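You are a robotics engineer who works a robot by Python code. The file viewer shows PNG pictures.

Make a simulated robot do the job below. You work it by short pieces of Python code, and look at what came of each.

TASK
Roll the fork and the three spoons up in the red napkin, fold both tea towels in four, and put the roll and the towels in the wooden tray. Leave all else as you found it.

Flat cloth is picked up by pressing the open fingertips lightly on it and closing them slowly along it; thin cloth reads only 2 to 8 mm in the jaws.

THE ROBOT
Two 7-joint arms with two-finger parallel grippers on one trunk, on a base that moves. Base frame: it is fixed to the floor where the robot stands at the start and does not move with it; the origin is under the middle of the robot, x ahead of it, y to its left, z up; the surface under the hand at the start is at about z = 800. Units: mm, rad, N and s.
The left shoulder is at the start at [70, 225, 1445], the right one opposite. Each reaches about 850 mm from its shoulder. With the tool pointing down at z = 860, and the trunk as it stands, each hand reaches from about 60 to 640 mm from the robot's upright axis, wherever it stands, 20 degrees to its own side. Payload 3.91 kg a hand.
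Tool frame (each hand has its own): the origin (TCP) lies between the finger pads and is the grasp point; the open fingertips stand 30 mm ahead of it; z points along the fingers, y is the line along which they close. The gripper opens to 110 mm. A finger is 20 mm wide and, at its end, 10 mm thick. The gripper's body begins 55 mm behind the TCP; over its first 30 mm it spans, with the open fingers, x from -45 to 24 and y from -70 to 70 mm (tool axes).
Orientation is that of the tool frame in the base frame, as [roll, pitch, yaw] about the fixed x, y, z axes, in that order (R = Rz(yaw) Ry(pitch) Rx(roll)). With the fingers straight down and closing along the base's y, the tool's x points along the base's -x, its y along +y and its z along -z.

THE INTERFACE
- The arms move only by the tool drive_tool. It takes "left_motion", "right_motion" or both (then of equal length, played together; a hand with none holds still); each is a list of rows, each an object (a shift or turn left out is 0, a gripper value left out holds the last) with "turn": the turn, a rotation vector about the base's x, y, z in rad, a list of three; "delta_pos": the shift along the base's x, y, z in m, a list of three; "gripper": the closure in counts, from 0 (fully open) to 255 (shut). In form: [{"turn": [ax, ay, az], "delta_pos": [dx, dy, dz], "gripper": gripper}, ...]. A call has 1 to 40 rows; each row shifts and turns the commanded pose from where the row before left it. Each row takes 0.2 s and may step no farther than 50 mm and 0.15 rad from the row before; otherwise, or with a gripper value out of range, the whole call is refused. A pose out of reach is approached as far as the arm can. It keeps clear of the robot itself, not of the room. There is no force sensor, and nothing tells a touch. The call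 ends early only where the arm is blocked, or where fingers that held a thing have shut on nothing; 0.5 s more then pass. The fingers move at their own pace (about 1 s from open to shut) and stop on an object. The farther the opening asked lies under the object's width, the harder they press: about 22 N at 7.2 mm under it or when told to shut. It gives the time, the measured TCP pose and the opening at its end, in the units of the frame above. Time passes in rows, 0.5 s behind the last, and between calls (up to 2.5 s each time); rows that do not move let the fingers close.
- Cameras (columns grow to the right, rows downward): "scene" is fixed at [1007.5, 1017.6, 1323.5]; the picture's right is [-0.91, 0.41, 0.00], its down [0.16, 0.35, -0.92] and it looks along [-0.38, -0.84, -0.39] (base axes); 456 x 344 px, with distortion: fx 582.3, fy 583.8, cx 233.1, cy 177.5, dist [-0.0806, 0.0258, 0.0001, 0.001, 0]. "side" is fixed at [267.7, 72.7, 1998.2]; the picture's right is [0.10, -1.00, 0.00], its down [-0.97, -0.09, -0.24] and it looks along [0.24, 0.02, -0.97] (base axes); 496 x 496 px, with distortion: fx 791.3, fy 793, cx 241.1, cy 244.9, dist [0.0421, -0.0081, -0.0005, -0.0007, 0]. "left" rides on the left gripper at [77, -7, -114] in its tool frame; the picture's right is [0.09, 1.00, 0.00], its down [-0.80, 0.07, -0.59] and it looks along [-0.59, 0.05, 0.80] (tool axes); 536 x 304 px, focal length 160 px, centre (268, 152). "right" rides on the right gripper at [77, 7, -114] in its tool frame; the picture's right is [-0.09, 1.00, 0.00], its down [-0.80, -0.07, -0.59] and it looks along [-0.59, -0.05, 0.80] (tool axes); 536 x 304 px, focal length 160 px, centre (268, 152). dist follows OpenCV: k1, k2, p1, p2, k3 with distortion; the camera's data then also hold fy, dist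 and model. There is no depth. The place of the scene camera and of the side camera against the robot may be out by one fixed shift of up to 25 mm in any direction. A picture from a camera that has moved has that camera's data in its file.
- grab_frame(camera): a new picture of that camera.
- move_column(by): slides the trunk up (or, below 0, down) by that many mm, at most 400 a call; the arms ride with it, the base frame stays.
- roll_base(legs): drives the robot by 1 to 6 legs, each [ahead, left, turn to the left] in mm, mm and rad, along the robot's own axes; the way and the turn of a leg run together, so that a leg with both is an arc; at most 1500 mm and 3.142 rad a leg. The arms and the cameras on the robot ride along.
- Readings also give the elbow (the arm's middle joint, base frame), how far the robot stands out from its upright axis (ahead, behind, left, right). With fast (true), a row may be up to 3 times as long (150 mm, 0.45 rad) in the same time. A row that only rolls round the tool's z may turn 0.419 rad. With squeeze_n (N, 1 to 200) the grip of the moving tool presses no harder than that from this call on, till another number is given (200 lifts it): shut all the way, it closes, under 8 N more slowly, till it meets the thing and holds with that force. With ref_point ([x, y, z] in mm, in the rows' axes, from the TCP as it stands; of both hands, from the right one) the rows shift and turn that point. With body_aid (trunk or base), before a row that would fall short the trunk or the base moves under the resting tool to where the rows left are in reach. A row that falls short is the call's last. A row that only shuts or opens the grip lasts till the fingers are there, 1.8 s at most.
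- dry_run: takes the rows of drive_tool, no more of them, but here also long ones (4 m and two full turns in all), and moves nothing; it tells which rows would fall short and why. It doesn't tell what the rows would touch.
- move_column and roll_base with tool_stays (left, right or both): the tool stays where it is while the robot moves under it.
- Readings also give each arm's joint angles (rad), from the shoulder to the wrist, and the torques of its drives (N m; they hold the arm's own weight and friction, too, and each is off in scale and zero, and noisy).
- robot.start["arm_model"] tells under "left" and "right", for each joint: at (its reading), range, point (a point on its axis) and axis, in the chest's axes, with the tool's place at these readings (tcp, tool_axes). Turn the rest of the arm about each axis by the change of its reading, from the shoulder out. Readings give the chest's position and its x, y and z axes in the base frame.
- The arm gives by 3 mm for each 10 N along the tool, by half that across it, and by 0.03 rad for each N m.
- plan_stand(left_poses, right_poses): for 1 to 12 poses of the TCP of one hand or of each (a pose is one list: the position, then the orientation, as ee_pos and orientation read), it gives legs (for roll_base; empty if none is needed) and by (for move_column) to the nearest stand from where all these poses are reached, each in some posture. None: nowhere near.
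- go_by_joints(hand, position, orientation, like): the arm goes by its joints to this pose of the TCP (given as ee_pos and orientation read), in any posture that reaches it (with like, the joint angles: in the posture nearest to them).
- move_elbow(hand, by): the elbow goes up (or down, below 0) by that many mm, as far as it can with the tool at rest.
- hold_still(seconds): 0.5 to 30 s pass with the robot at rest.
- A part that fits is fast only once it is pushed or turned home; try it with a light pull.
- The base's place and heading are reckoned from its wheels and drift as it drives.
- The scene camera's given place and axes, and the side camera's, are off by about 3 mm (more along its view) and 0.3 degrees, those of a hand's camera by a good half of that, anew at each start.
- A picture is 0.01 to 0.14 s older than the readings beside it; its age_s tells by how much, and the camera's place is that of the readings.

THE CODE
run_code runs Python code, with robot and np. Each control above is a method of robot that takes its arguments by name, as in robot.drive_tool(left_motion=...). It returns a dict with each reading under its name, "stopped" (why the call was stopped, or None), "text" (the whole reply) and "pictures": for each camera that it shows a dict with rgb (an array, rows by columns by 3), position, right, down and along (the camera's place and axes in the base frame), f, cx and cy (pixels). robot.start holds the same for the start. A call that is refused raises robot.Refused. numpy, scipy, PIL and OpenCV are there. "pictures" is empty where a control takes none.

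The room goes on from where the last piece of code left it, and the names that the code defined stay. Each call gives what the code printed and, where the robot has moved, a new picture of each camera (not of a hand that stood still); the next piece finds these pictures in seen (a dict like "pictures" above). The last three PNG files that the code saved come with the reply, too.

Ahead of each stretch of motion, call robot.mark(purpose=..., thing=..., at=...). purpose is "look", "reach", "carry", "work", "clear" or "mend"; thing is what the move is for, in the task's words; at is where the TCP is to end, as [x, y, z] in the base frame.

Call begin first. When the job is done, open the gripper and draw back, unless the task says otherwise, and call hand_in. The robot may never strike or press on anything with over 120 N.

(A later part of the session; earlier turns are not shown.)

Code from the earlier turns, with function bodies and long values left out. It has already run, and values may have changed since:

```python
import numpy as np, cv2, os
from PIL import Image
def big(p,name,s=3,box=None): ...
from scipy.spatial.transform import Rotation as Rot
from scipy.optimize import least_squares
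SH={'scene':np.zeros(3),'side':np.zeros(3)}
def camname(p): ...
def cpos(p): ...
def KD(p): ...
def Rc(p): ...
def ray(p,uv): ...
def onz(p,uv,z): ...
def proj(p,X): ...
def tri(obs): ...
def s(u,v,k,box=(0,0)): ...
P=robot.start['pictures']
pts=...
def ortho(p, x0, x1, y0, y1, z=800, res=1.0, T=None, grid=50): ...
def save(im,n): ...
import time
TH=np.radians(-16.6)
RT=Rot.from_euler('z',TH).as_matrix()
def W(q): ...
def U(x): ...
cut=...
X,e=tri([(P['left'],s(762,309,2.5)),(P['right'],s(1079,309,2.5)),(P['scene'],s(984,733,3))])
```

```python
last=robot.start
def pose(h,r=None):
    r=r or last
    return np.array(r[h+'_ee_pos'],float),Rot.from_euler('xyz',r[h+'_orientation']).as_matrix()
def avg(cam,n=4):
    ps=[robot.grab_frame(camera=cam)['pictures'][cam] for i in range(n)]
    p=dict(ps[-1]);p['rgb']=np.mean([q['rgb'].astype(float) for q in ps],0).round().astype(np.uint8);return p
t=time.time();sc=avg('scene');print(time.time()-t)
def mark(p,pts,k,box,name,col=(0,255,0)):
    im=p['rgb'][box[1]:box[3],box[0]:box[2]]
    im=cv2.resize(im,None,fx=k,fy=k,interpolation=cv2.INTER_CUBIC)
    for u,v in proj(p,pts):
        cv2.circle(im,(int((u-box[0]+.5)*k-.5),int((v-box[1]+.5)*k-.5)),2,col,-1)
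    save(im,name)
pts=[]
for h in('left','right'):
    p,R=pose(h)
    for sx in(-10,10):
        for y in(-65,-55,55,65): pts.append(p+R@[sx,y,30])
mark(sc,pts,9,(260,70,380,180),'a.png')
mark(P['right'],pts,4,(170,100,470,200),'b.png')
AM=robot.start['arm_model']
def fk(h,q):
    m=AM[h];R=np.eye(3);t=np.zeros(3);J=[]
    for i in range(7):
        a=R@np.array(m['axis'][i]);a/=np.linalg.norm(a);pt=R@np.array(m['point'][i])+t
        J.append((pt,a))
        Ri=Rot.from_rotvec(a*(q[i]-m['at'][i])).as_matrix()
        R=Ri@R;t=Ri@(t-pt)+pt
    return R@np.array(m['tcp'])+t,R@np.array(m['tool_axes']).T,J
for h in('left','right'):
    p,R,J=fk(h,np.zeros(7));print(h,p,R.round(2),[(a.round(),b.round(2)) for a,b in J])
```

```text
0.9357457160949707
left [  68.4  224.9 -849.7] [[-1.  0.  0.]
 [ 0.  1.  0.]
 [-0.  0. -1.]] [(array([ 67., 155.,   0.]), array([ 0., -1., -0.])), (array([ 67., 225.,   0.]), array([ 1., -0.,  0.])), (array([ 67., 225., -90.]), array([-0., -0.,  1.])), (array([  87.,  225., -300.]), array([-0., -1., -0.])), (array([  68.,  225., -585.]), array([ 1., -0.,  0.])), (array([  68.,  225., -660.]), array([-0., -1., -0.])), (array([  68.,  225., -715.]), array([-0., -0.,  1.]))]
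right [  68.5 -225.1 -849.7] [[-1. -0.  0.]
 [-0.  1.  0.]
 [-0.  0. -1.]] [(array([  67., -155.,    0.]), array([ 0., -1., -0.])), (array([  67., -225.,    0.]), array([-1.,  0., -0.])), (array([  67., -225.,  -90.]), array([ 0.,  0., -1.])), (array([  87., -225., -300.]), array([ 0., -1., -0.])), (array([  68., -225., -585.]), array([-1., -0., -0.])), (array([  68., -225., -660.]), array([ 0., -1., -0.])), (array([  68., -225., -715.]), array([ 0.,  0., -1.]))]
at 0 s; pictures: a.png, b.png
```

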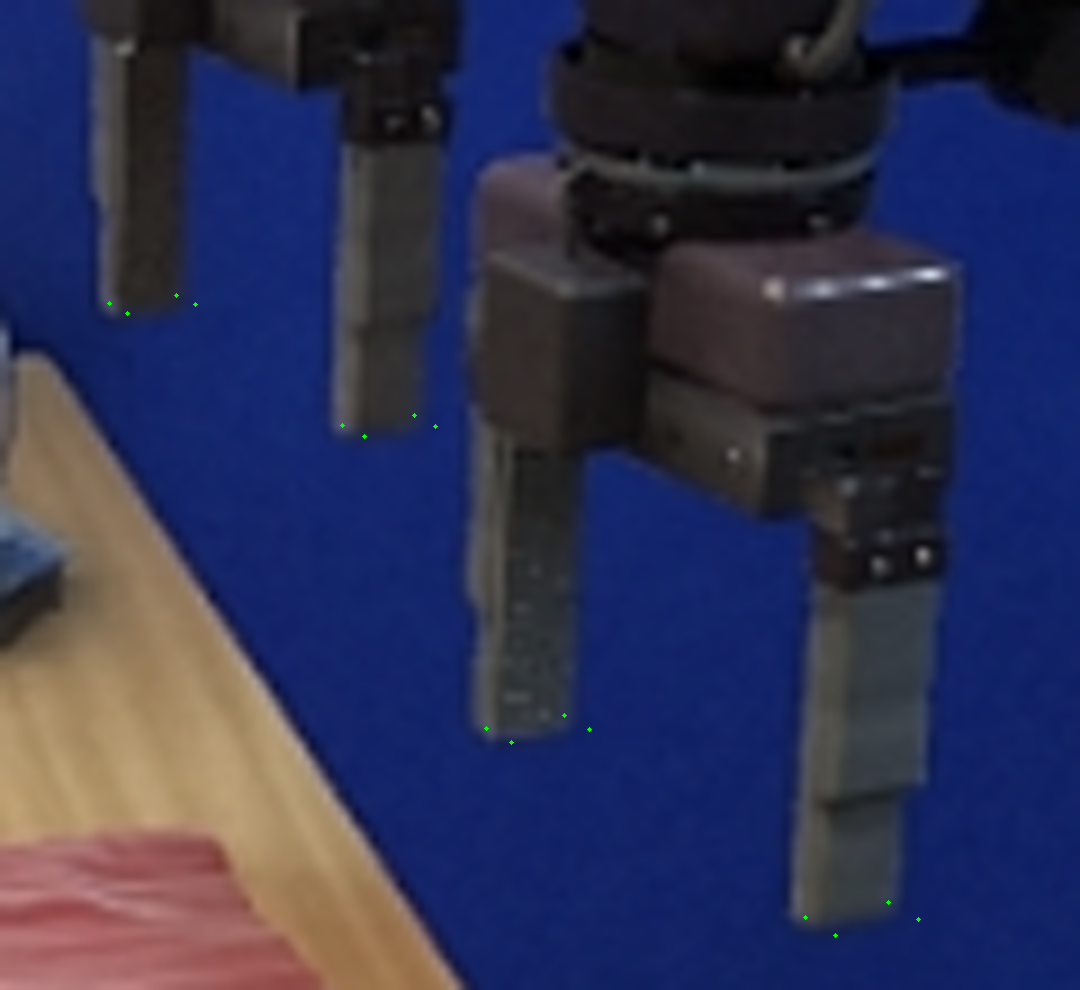

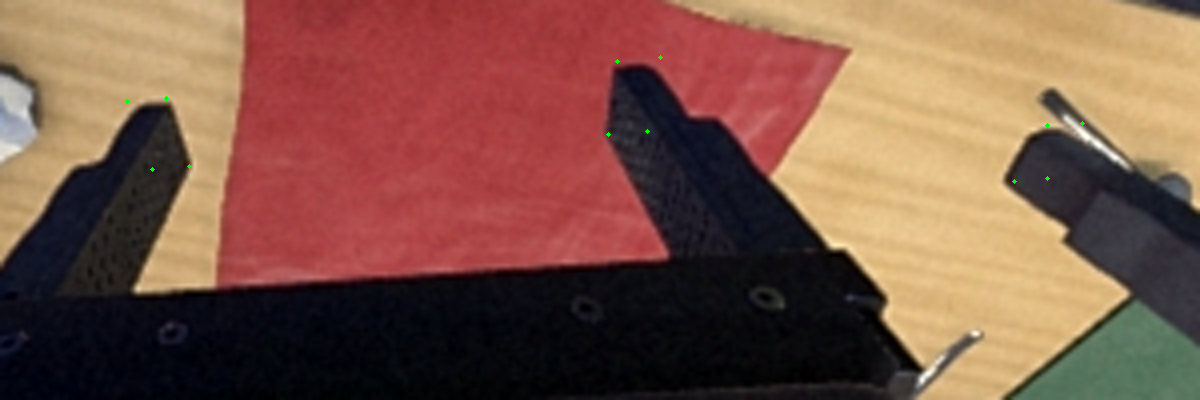

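```python
R0=np.diag([-1.,1,-1])
def ori(yaw=0,pitch=0,roll=0):
    # table frame, degrees. yaw about z; pitch>0: fingers point ahead (+u); roll>0: fingers point left (+v)
    return (Rot.from_euler('x',roll,degrees=True)*Rot.from_euler('y',-pitch,degrees=True)*Rot.from_euler('z',yaw,degrees=True)).as_matrix()@R0
def ik(h,p,R,chest,head=0,q0=None,tries=6):
    m=AM[h];lo,hi=np.array(m['range']).T;Rh=Rot.from_euler('z',head).as_matrix()
    pt=Rh.T@(np.array(p,float)-chest);Rt=Rh.T@R;best=None
    rng=np.random.default_rng(0)
    for t in range(tries):
        qi=np.array(q0 if q0 is not None else m['at'],float)
        qs=np.clip(qi+(rng.normal(0,.6,7) if t else 0),lo+.05,hi-.05)
        def f(q):
            a,b,_=fk(h,q);return np.r_[a-pt,200*Rot.from_matrix(b@Rt.T).as_rotvec(),.3*(q-qi)]
        r=least_squares(f,qs,bounds=(lo+.03,hi-.03));e=np.linalg.norm(r.fun[:6])
        if best is None or e<best[0]-.2: best=(e,r.x)
        if e<.5:break
    return best
np.set_printoptions(precision=2,suppress=True)
for dz in(150,200,250):
    ch=np.array([113,120,1445-dz])
    print(dz)
    for nm,h,p,R in [('soup','left',(818,395,830),ori(90)),('soup10','left',(813,395,830),ori(90,10)),('soup-10','left',(813,395,830),ori(-90,10)),('soup20','left',(808,395,830),ori(-90,20)),('place','left',(476,110,840),ori(90)),('nearL','left',(380,190,830),ori(-90)),('nearR','right',(380,0,830),ori(90)),('farR','right',(670,0,830),ori(90)),('farR-20','right',(670,0,830),ori(90,-20)),('back40','right',(490,35,830),ori(90,-40)),('fw40','right',(430,35,830),ori(90,40))]:
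        e,q=ik(h,p,R,ch,tries=2);print('  ',nm,round(e,1),q)
```

```text
150
   soup 27.2 [ 1.08  0.07  0.04  0.12 -0.   -1.12  1.49]
   soup10 1.8 [ 1.07  0.07  0.06  0.12  0.   -1.01  1.48]
   soup-10 1.9 [ 1.07  0.07  0.06  0.12 -0.   -1.01 -1.66]
   soup20 0.0 [ 0.78  0.2  -0.17  0.62 -0.46 -0.97 -1.1 ]
   place 0.0 [ 0.14  0.06 -0.94  1.66  0.87 -1.76  1.64]
   nearL 0.0 [-0.39  0.16 -0.46  2.06 -0.45 -1.65 -0.63]
   nearR 0.0 [-0.5   0.08 -0.22  2.11 -0.66 -1.63 -0.68]
   farR 0.0 [ 0.48 -0.05 -0.1   1.09 -0.72 -1.57 -0.73]
   farR-20 0.0 [ 0.75 -0.13  0.03  0.62 -0.49 -1.74 -0.98]
   back40 54.6 [ 0.14 -0.19 -0.17  1.32 -0.   -1.98 -1.32]
   fw40 0.0 [ 1.16  0.52 -2.34  2.08 -0.05 -1.4   0.69]
200
   soup 13.1 [ 1.16  0.07  0.03  0.12 -0.   -1.24  1.49]
   soup10 0.0 [ 0.93 -0.    0.15  0.53  0.34 -1.26  1.14]
   soup-10 0.0 [ 0.93  0.14 -0.04  0.5  -0.4  -1.24 -1.26]
   soup20 0.0 [ 0.74  0.21 -0.1   0.81 -0.56 -1.14 -1.04]
   place 0.0 [ 0.18  0.1  -0.94  1.8   0.69 -1.9   1.83]
   nearL 0.0 [-0.41  0.11 -0.47  2.19 -0.38 -1.8  -0.73]
   nearR 0.0 [-0.52  0.03 -0.24  2.26 -0.5  -1.77 -0.85]
   farR 0.0 [ 0.46 -0.13 -0.01  1.24 -0.68 -1.75 -0.83]
   farR-20 0.0 [ 0.71 -0.17  0.11  0.83 -0.52 -1.93 -0.97]
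   back40 85.5 [ 0.03 -0.18 -0.2   1.57 -0.   -1.98 -1.3 ]
   fw40 0.0 [ 1.05  0.67 -2.03  2.22 -0.52 -1.46  0.88]
250
   soup 1.9 [ 1.23  0.07  0.03  0.12  0.   -1.35  1.49]
   soup10 0.0 [ 0.91 -0.01  0.09  0.7   0.45 -1.42  1.06]
   soup-10 0.0 [ 0.91  0.14  0.03  0.68 -0.5  -1.4  -1.19]
   soup20 0.0 [ 0.74  0.18  0.    0.94 -0.63 -1.29 -1.03]
   place 4.5 [ 0.05 -0.04 -0.67  1.93  0.   -1.98  2.24]
   nearL 0.0 [-0.38  0.08 -0.5   2.31 -0.3  -1.95 -0.8 ]
   nearR 0.0 [-0.5   0.02 -0.29  2.38 -0.36 -1.92 -0.96]
   farR 0.0 [ 0.47 -0.19  0.03  1.36 -0.6  -1.89 -0.93]
   farR-20 20.0 [ 0.69 -0.15 -0.09  0.98  0.   -1.98 -1.39]
   back40 113.1 [-0.05 -0.18 -0.23  1.78 -0.   -1.98 -1.28]
   fw40 0.0 [ 0.58  0.76 -1.39  2.34 -0.96 -1.57  0.84]
at 0 s; pictures: none, as the robot has not moved
```

```python
from scipy.interpolate import PchipInterpolator
# odometry -> world correction: world = Rd @ odo + td
DR={'a':0.0,'t':np.zeros(3)}
def Rd(): return Rot.from_euler('z',DR['a']).as_matrix()
def o2t(p): return U(np.array(p,float)@Rd().T+DR['t'])
def t2o(q): return (W(q)-DR['t'])@Rd()
def tpose(h,r=None):
    p,R=pose(h,r);return o2t(p),RT.T@Rd()@R
def fixcam(p):
    # a hand picture, moved into the world (fixed-camera) frame
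    if camname(p)!='hand': return p
    q=dict(p);q['position']=Rd()@p['position']+DR['t']
    for k in('right','down','along'): q[k]=Rd()@p[k]
    return q
def upd(r):
    global last
    last=r
    if r.get('stopped'): print('STOPPED:',r['stopped'])
    return r
def base_t(r=None):
    x,y,a=(r or last)['robot x, y, heading'];p=o2t([x,y,0]);return p[0],p[1],a+DR['a']-TH
def leg_to(u,v,head=0.0,frm=None):
    u0,v0,a0=frm or base_t();th=head-a0
    d=Rot.from_euler('z',-a0).as_matrix()[:2,:2]@[u-u0,v-v0]
    if abs(th)>1e-4:
        V=np.array([[np.sin(th),-(1-np.cos(th))],[1-np.cos(th),np.sin(th)]])/th;d=np.linalg.solve(V,d)
    return [float(d[0]),float(d[1]),float(th)]
def mk(purpose,thing,at): robot.mark(purpose=purpose,thing=thing,at=[float(round(x,1)) for x in t2o(at)])
def show(r=None):
    r=r or last
    for h in('left','right'):
        p,R=tpose(h,r);print(h,p.round(1),'z',R[:,2].round(3),'y',R[:,1].round(3),'w',r[h+'_gripper_width'],'q',np.round(r[h+'_joint angles'],2),'tq',r[h+'_joint torques'])
    print('t',r['time_s'],'base',np.round(base_t(r),3),'chest z',r['chest position'][2])
lg=leg_to(128,120);print(lg)
mk('reach','the spoons and the fork',(536,291,962))
t=time.time();r=upd(robot.roll_base(legs=[lg]));print(r['text'],time.time()-t);show()
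```

```text
[144.52073058787744, 101.56517900581979, -0.2867246558310587]
time_s: 2.1
left_ee_pos: [598.5, 126.6, 961.7]
left_orientation: [-3.14, -0.003, 2.852]
left_gripper_width: 109.9
left_joint angles: [-0.127, 0.031, -0.187, 1.78, 0.112, -1.651, 0.079]
left_joint torques: [6.47, -0.85, -0.21, 7.26, 0.1, 0.04, -0.08]
left_elbow: [272.1, 286.0, 1145.0]
right_ee_pos: [482.8, -109.2, 986.7]
right_orientation: [3.142, -0.002, 2.852]
right_gripper_width: 109.9
right_joint angles: [-0.169, 0.079, -0.431, 1.901, 0.0, -1.712, 0.438]
right_joint torques: [5.08, -2.25, 0.02, 11.99, 0.18, -0.02, -0.06]
right_elbow: [124.0, -162.0, 1147.0]
trunk travel left (down, up): [-940.0, 0.0]
robot x, y, heading: [154.5, 79.7, -0.288]
stands out: [460.0, 260.0, 280.0, 300.0]
chest position: [161.9, 78.4, 1444.8]
chest axes: [[0.9585, -0.2851, -0.0033], [0.285, 0.9585, -0.0006], [0.0033, -0.0004, 1.0]] 1.2638497352600098
left [537.4 292.3 961.7] z [-0. -0. -1.] y [-0.  1. -0.] w 109.9 q [-0.13  0.03 -0.19  1.78  0.11 -1.65  0.08] tq [6.47, -0.85, -0.21, 7.26, 0.1, 0.04, -0.08]
right [493.9  33.3 986.7] z [-0. -0. -1.] y [-0.  1. -0.] w 109.9 q [-0.17  0.08 -0.43  1.9   0.   -1.71  0.44] tq [5.08, -2.25, 0.02, 11.99, 0.18, -0.02, -0.06]
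t 2.1 base [125.29 120.52   0.  ] chest z 1444.8
at 2 s; pictures: scene, right, left, side
```

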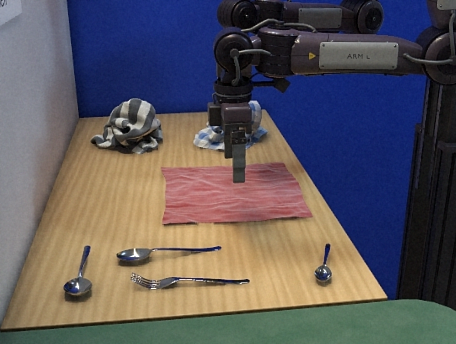

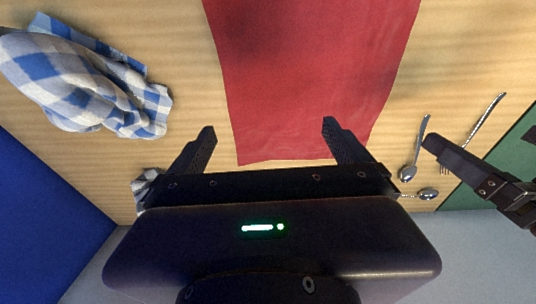

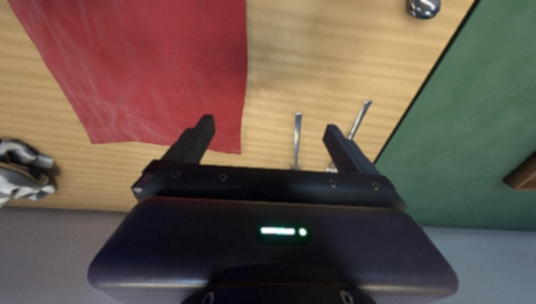

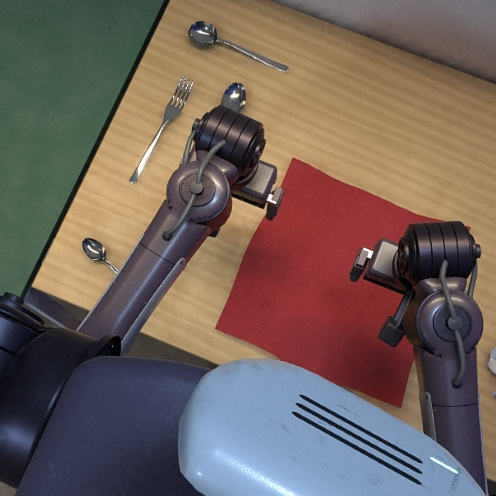

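```python
S1=dict(seen)
def tortho(p,u0,u1,v0,v1,z=800,res=1.0,grid=50): return ortho(fixcam(p),u0,u1,v0,v1,z=z,res=res,T=W,grid=grid)
a=tortho(S1['side'],330,900,-120,560,z=800,res=1.0)
b=tortho(S1['left'],330,900,-120,560,z=800,res=1.0)
c=tortho(S1['right'],330,900,-120,560,z=800,res=1.0)
d=tortho(S1['scene'],330,900,-120,560,z=800,res=1.0)
save(np.vstack([np.hstack([a,b]),np.hstack([c,d])]),'a.png')
big(S1['left'],'b.png',2.5);big(S1['right'],'c.png',2.5)
```

```text
at 2 s; pictures: a.png, b.png, c.png
```

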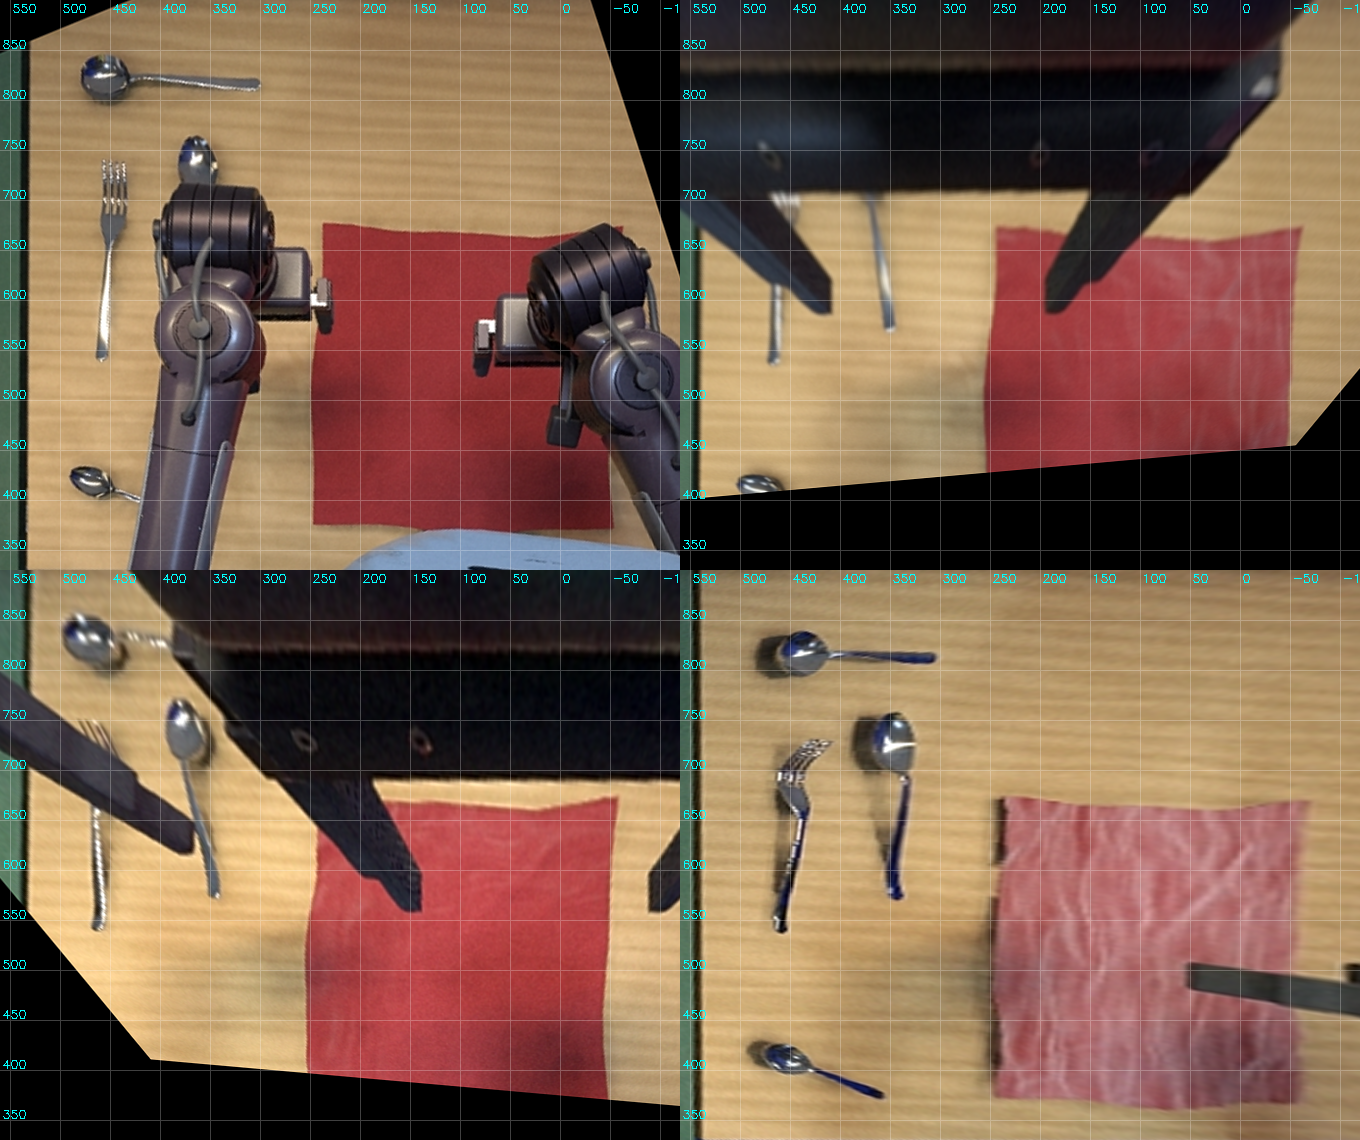

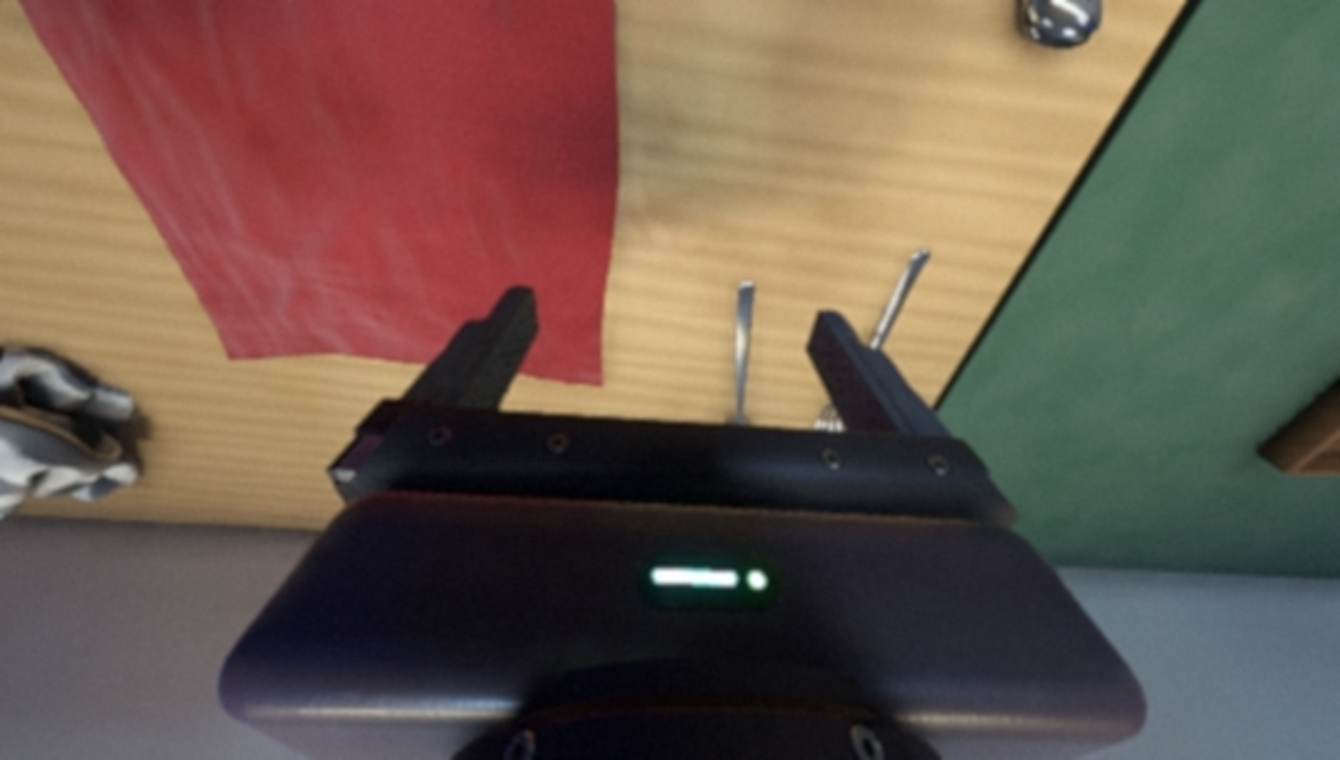

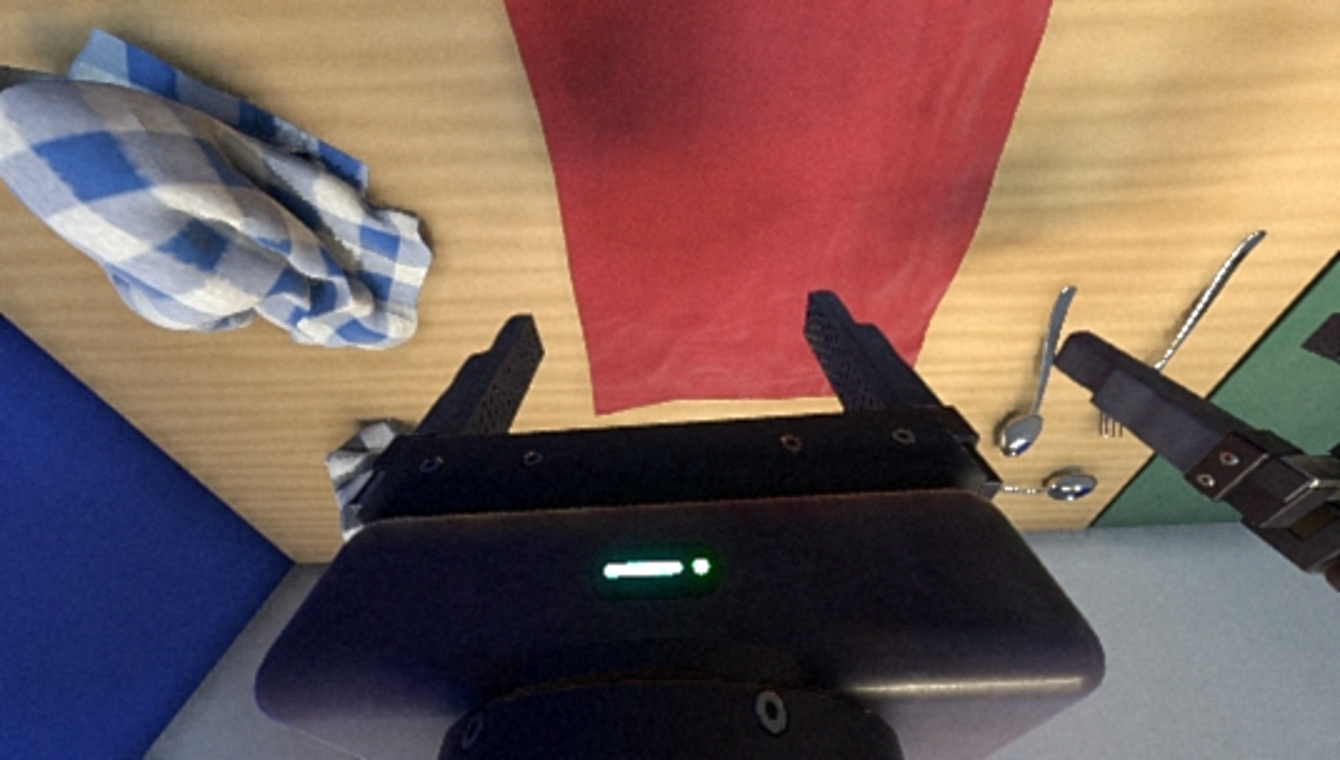

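```python
DR['t']=W([2,-4,0])
from scipy.interpolate import CubicHermiteSpline
def R7(k): return Rot.from_euler('z',k[6],degrees=True).as_matrix()@ori(k[3],k[4],k[5])
def K(u,v,z,yaw=0,pitch=0,roll=0,az=0): return np.array([u,v,z,yaw,pitch,roll,az],float)
def tipK(u,v,z,yaw=0,pitch=0,roll=0,az=0,d=30):
    k=K(u,v,z,yaw,pitch,roll,az);k[:3]-=R7(k)[:,2]*d;return k
CUR={};CMD={};GR={'left':110.,'right':110.}
def sync(h,ang=None):
    p,R=tpose(h);CMD[h]=(p,R)
    a=CUR[h][3:] if ang is None else ang
    CUR[h]=np.r_[p,a]
sync('left',[0,0,0,0]);sync('right',[0,0,0,0])
def cnt(w): return int(round(np.clip(255*(1-w/110),0,255)))
def path(h,keys):
    # keys: (rows, K or None, width or None); smooth through keys, at rest at both ends
    ts=[0];Ks=[CUR[h]];gs=[]
    g=GR[h]
    for k in keys:
        n,kk=k[0],k[1];w=k[2] if len(k)>2 else None
        ts.append(ts[-1]+n);Ks.append(Ks[-1] if kk is None else np.array(kk,float))
        if isinstance(w,tuple): gs+=list(np.linspace(g,w[0],n+1)[1:]);g=w[0]
        else:
            if w is not None:g=w
            gs+=[g]*n
    ts=np.array(ts,float);Ks=np.array(Ks)
    d=PchipInterpolator(ts,Ks).derivative()(ts);d[0]*=.4;d[-1]*=.2
    sp=CubicHermiteSpline(ts,Ks,d)
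    return [sp(i+1) for i in range(int(ts[-1]))],gs
def rows_of(h,ks,gs):
    p,R=CMD[h];M=Rd().T@RT;rows=[]
    for k,g in zip(ks,gs):
        Rn=R7(k);dp=M@(k[:3]-p);dr=M@Rot.from_matrix(Rn@R.T).as_rotvec()
        rows.append({'delta_pos':[float(x) for x in dp/1000],'turn':[float(x) for x in dr],'gripper':cnt(g)})
        p,R=k[:3],Rn
    return rows
def go(left=None,right=None,dry=False,quiet=False,**kw):
    pl={h:path(h,k) for h,k in(('left',left),('right',right)) if k}
    n=max(len(v[0]) for v in pl.values());args={}
    for h,(ks,gs) in pl.items():
        while len(ks)<n: ks.append(ks[-1]);gs.append(gs[-1])
        args[h+'_motion']=rows_of(h,ks,gs)
        mp=max(np.linalg.norm(r['delta_pos']) for r in args[h+'_motion'])*1000;mr=max(np.linalg.norm(r['turn']) for r in args[h+'_motion'])
        if dry or mp>50 or mr>.15: print(h,'rows',n,'max step',round(mp,1),round(mr,3))
    if dry:
        print(robot.dry_run(**args)['text']);return
    r=upd(robot.drive_tool(**args,**kw))
    for h,(ks,gs) in pl.items():
        CUR[h]=ks[-1];CMD[h]=(ks[-1][:3].copy(),R7(ks[-1]));GR[h]=gs[-1]
        p,R=tpose(h)
        print(h,'at',p.round(1),'err',(p-CMD[h][0]).round(1),'rot',np.degrees(Rot.from_matrix(R@CMD[h][1].T).as_rotvec()).round(1),'w',r[h+'_gripper_width'],'q',np.round(r[h+'_joint angles'],2),'tq',r[h+'_joint torques'])
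    if r.get('stopped') or 'short' in r['text']: print(r['text'])
    return r
mk('reach','soup spoon',(818,395,880))
r=upd(robot.move_column(by=-160,tool_stays='both'));show()
sync('left');sync('right')
Lk=[(9,tipK(740,370,905,60,8),34),(6,tipK(817,396,850,88,10))]
Rk=[(15,K(420,-95,1010,90),50)]
go(Lk,Rk,dry=True)
```

```text
left [539.3 288.  961.7] z [-0. -0. -1.] y [-0.  1. -0.] w 109.9 q [-0.13  0.03 -0.19  1.78  0.11 -1.65  0.08] tq [6.37, -1.55, 0.21, 7.53, 0.01, 0.04, -0.09]
right [495.6  28.8 986.5] z [-0. -0. -1.] y [-0.  1. -0.] w 109.9 q [-0.17  0.08 -0.43  1.9   0.   -1.71  0.44] tq [5.19, -2.5, 0.16, 11.79, 0.08, -0.03, -0.04]
t 2.6 base [127.2  116.49   0.  ] chest z 1444.8
left rows 15 max step 28.5 0.139
right rows 15 max step 13.2 0.141
left hand would fall short: row 13, 14, 15 (row 13: joint 4 at its end (1 is at the shoulder); short by 11.0 mm and 0.035 rad; the last pose is in reach with the trunk moved by -200.0 mm; with body_aid the robot looks for a place from which the rows are in reach)
right hand would fall short: row 4, 5, 6, 7, 8, 9, 10, 11, 12, 13, 14, 15 (row 4: the arm would meet the robot's body; short by 5.0 mm and 0.052 rad; another posture of the arm reaches the last pose; with body_aid the robot looks for a place from which the rows are in reach)
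at 3 s; pictures: scene, side
```

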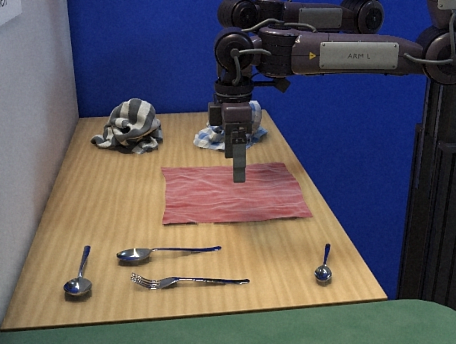

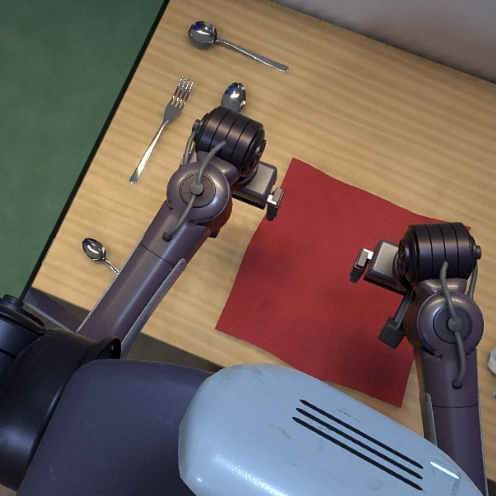

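```python
print(last['text'])
for Rk in ([(15,K(495,-110,960,90),50)],[(15,K(495,-110,960,0),50)],[(15,K(450,-110,960,90,20),50)],[(15,K(495,-110,987,-90),50)],[(15,K(495,-110,987,90),50)]):
    go(None,Rk,dry=True)
```

```text
time_s: 2.6
left_ee_pos: [598.3, 126.3, 961.7]
left_orientation: [-3.14, -0.003, 2.852]
left_gripper_width: 109.9
left_joint angles: [-0.126, 0.031, -0.187, 1.778, 0.112, -1.649, 0.079]
left_joint torques: [6.37, -1.55, 0.21, 7.53, 0.01, 0.04, -0.09]
left_elbow: [273.0, 285.0, 1145.0]
left hand out of reach, approached as far as the arm can: row 1
right_ee_pos: [482.4, -109.6, 986.5]
right_orientation: [3.142, -0.002, 2.852]
right_gripper_width: 109.9
right_joint angles: [-0.169, 0.079, -0.431, 1.899, 0.0, -1.712, 0.438]
right_joint torques: [5.19, -2.5, 0.16, 11.79, 0.08, -0.03, -0.04]
right_elbow: [124.0, -162.0, 1146.0]
trunk travel left (down, up): [-938.0, 2.0]
robot x, y, heading: [154.4, 79.7, -0.288]
stands out: [460.0, 260.0, 280.0, 300.0]
chest position: [160.9, 78.2, 1444.8]
chest axes: [[0.9585, -0.2852, -0.0027], [0.2852, 0.9585, -0.0003], [0.0027, -0.0005, 1.0]]
right rows 15 max step 12.7 0.141
right hand would fall short: row 5, 6, 7, 8, 9, 10, 11, 12, 13, 14, 15 (row 5: the arm would meet the robot's body; short by 12.0 mm and 0.122 rad; another posture of the arm reaches the last pose; with body_aid the robot looks for a place from which the rows are in reach)
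right rows 15 max step 12.7 0.002
every row is in reach
right rows 15 max step 13.3 0.145
every row is in reach
right rows 15 max step 12.5 0.141
every row is in reach
right rows 15 max step 12.5 0.141
right hand would fall short: row 4, 5, 6, 7, 8, 9, 10, 11, 12, 13, 14, 15 (row 4: the arm would meet the robot's body; short by 4.0 mm and 0.052 rad; another posture of the arm reaches the last pose; with body_aid the robot looks for a place from which the rows are in reach)
at 3 s; pictures: scene, side
```

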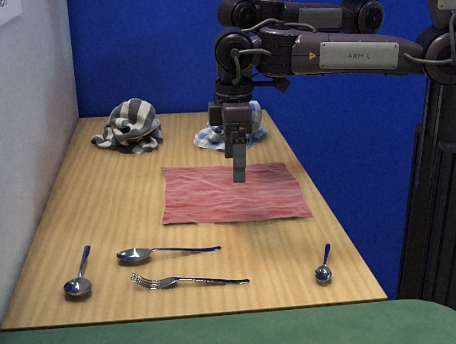

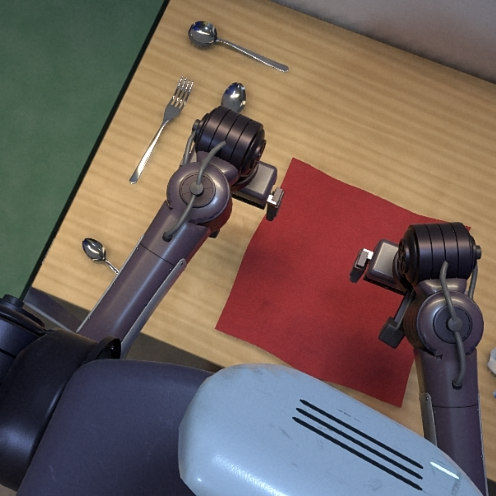

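```python
Lk=[(13,tipK(817,396,1012,88,10),34)]
Rk=[(15,K(450,-110,975,90,20),50)]
go(Lk,Rk,dry=True)
mk('reach','soup spoon',(812,396,882))
go(Lk,Rk)
r=upd(robot.move_column(by=-160,tool_stays='right'));show()
sync('left');sync('right')
```

```text
left rows 15 max step 31.5 0.16
right rows 15 max step 13.2 0.145
every row is in reach
left rows 15 max step 31.5 0.16
Traceback (most recent call last):
  File "code11", line 6, in <module>
    go(Lk,Rk)
    ~~^^^^^^^
  File "code9", line 47, in go
    r=upd(robot.drive_tool(**args,**kw))
          ~~~~~~~~~~~~~~~~^^^^^^^^^^^^^
Refused: row 5 steps farther than a row can; nothing moved
at 3 s; pictures: scene, side
```

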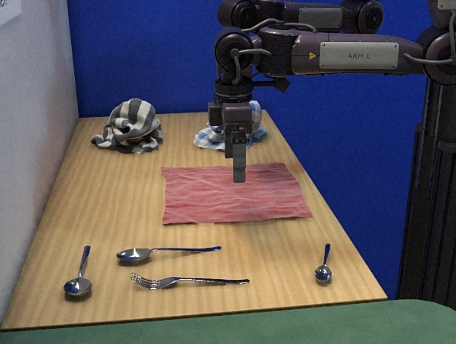

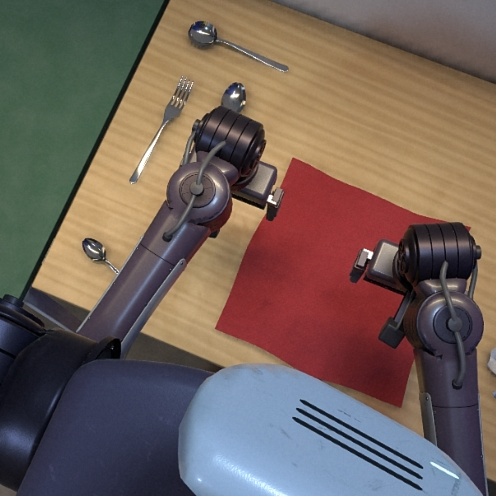

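```python
Lk=[(15,tipK(817,396,1012,88,10),34)]
go(Lk,Rk)
r=upd(robot.move_column(by=-160,tool_stays='right'));show()
sync('left');sync('right')
```

```text
left at [ 810.7  395.9 1042. ] err [-1.1 -0.1  0.5] rot [-0.1  0.1  0.1] w 34.0 q [ 0.8  -0.03  0.13  0.79  0.57 -1.38  0.89] tq [18.73, 0.87, -0.95, 7.19, -0.1, 0.09, -0.11]
right at [ 449.  -109.9  975.8] err [-1.   0.1  0.8] rot [ 0.1  0.  -0.1] w 50.3 q [-0.59  0.62 -0.14  2.18 -0.48 -1.08 -0.54] tq [1.37, 3.23, 3.58, 10.44, 0.54, 0.15, -0.07]
left [810.3 396.1 970.2] z [ 0.17 -0.   -0.98] y [-0.98  0.03 -0.17] w 34.0 q [ 0.8  -0.03  0.13  0.79  0.57 -1.39  0.88] tq [19.66, -0.1, -0.97, 6.57, -0.15, 0.29, -0.06]
right [ 449.3 -110.3  976.1] z [ 0.34 -0.   -0.94] y [-0.94  0.   -0.34] w 50.3 q [-0.52  0.    0.28  2.35 -1.25 -1.34 -0.5 ] tq [0.6, 1.07, 0.58, 10.34, 0.57, 0.23, -0.02]
t 8.9 base [127.2  116.49   0.  ] chest z 1370.8
at 9 s; pictures: scene, right, left, side
```

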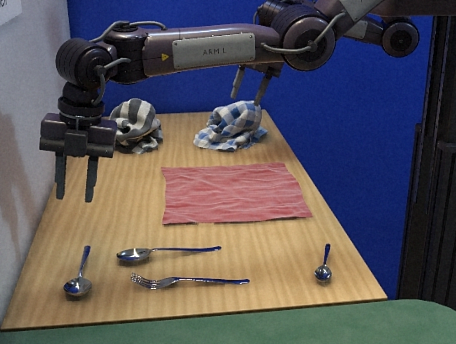

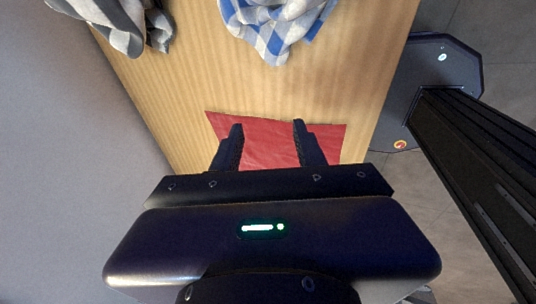

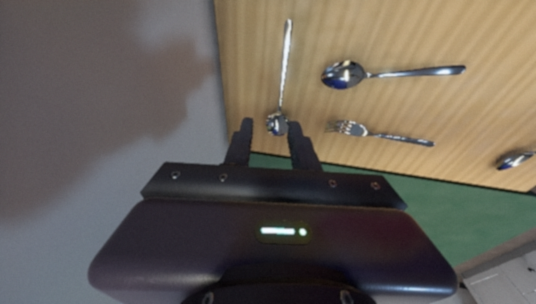

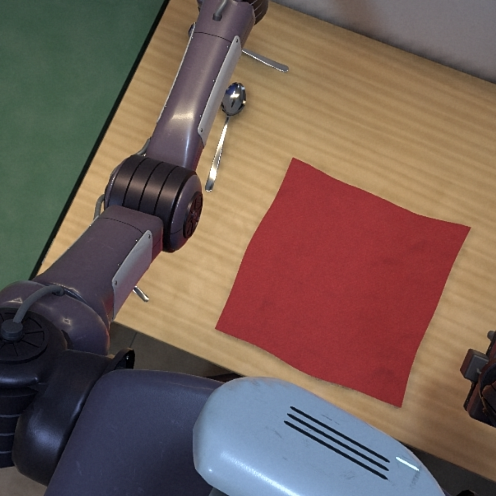

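```python
S2=dict(seen)
mk('reach','soup spoon',(810,396,885))
r=upd(robot.move_column(by=-85));show();sync('left');sync('right')
pl=avg('left',3);S2b=pl
a=tortho(P['side'],760,880,270,510,z=809,res=.25,grid=10)
b=tortho(pl,760,880,270,510,z=809,res=.25,grid=10)
c=tortho(S2['left'],760,880,270,510,z=809,res=.25,grid=10)
save(np.vstack([a,b,c]),'a.png')
```

```text
left [810.1 396.7 885.8] z [ 0.17 -0.   -0.98] y [-0.98  0.03 -0.17] w 34.0 q [ 0.8  -0.03  0.13  0.8   0.57 -1.39  0.89] tq [19.31, -0.12, -0.99, 6.82, -0.18, 0.25, -0.07]
right [ 448.4 -109.5  891.7] z [ 0.34  0.   -0.94] y [-0.94  0.   -0.34] w 50.3 q [-0.52  0.02  0.27  2.35 -1.25 -1.34 -0.5 ] tq [0.76, 0.69, 0.59, 10.37, 0.59, 0.26, -0.1]
t 10.5 base [127.17 116.58   0.  ] chest z 1286.3
at 10 s; pictures: scene, right, left, side, a.png
```

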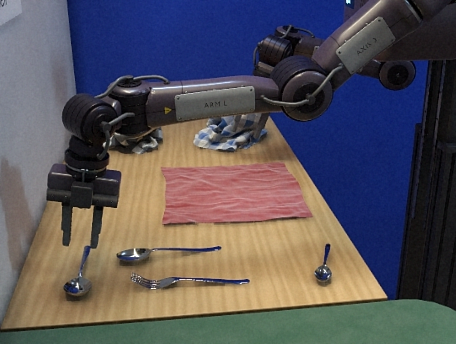

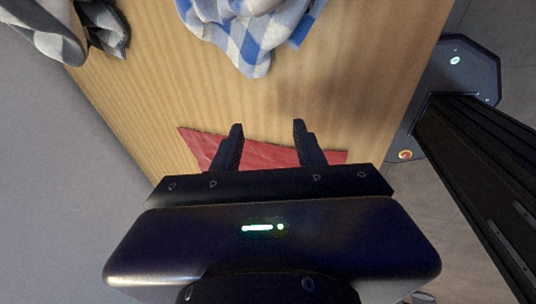

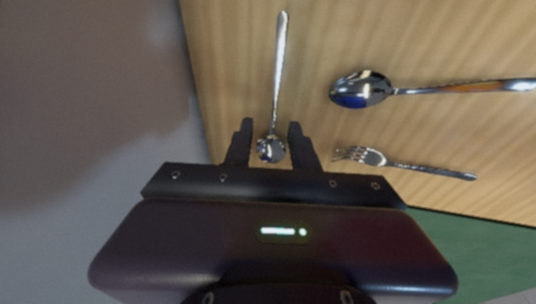

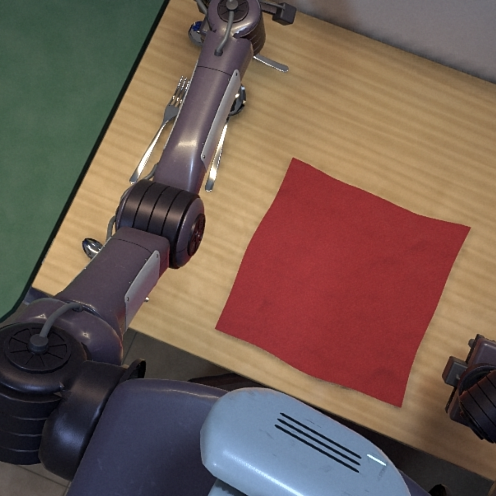

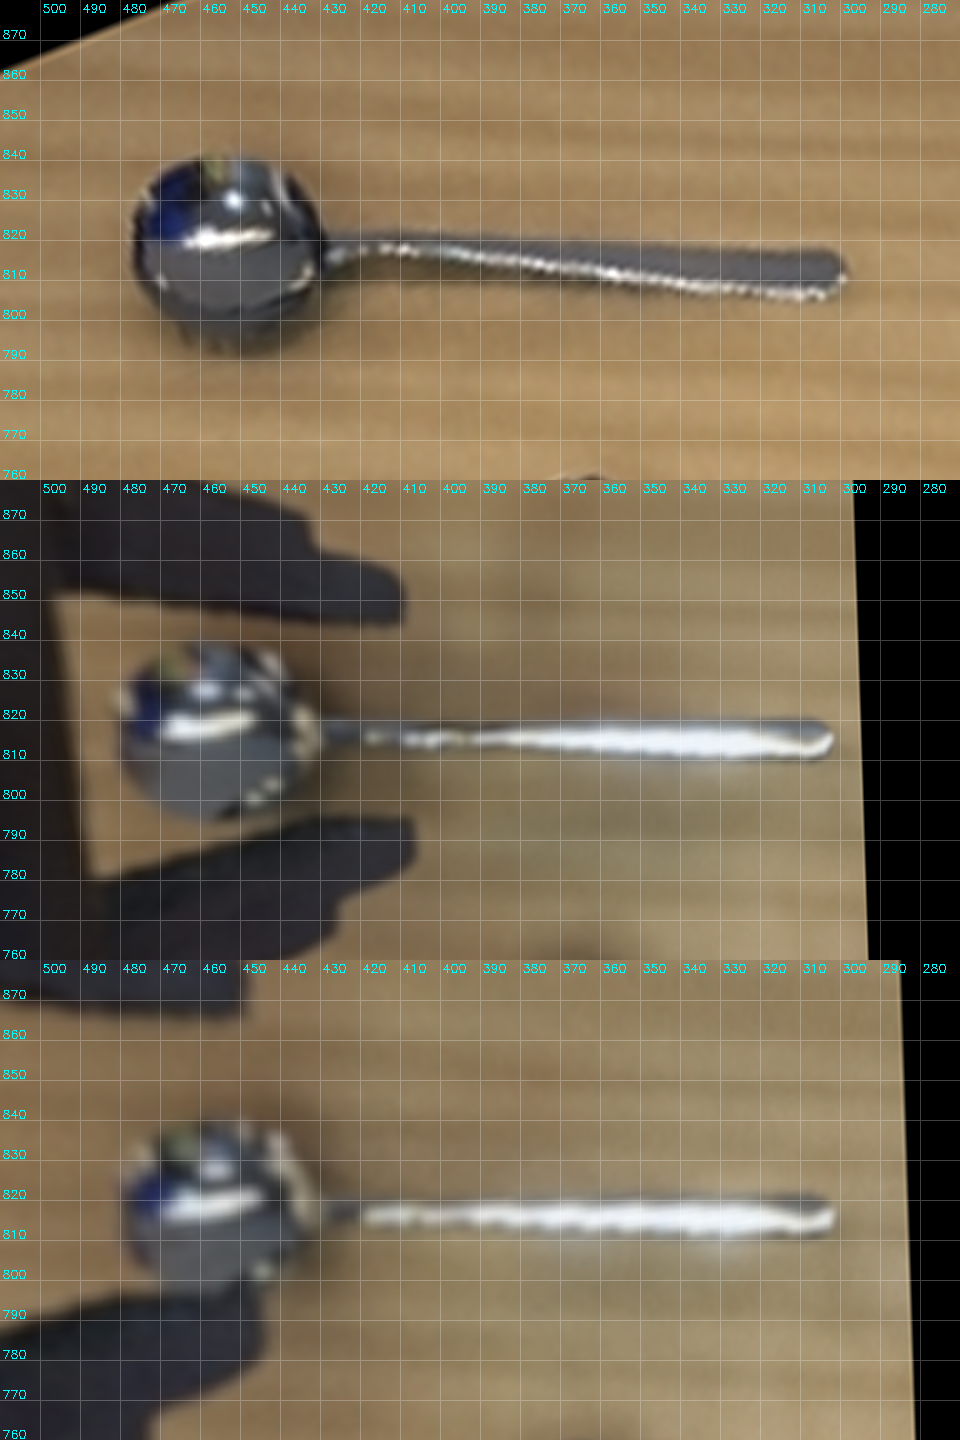

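```python
big(S2['left'],'a.png',4,(220,0,536,200));big(S2b,'b.png',4,(220,0,536,200));big(S1['left'],'c.png',6,(220,80,400,180))
```

```text
at 10 s; pictures: a.png, b.png, c.png
```

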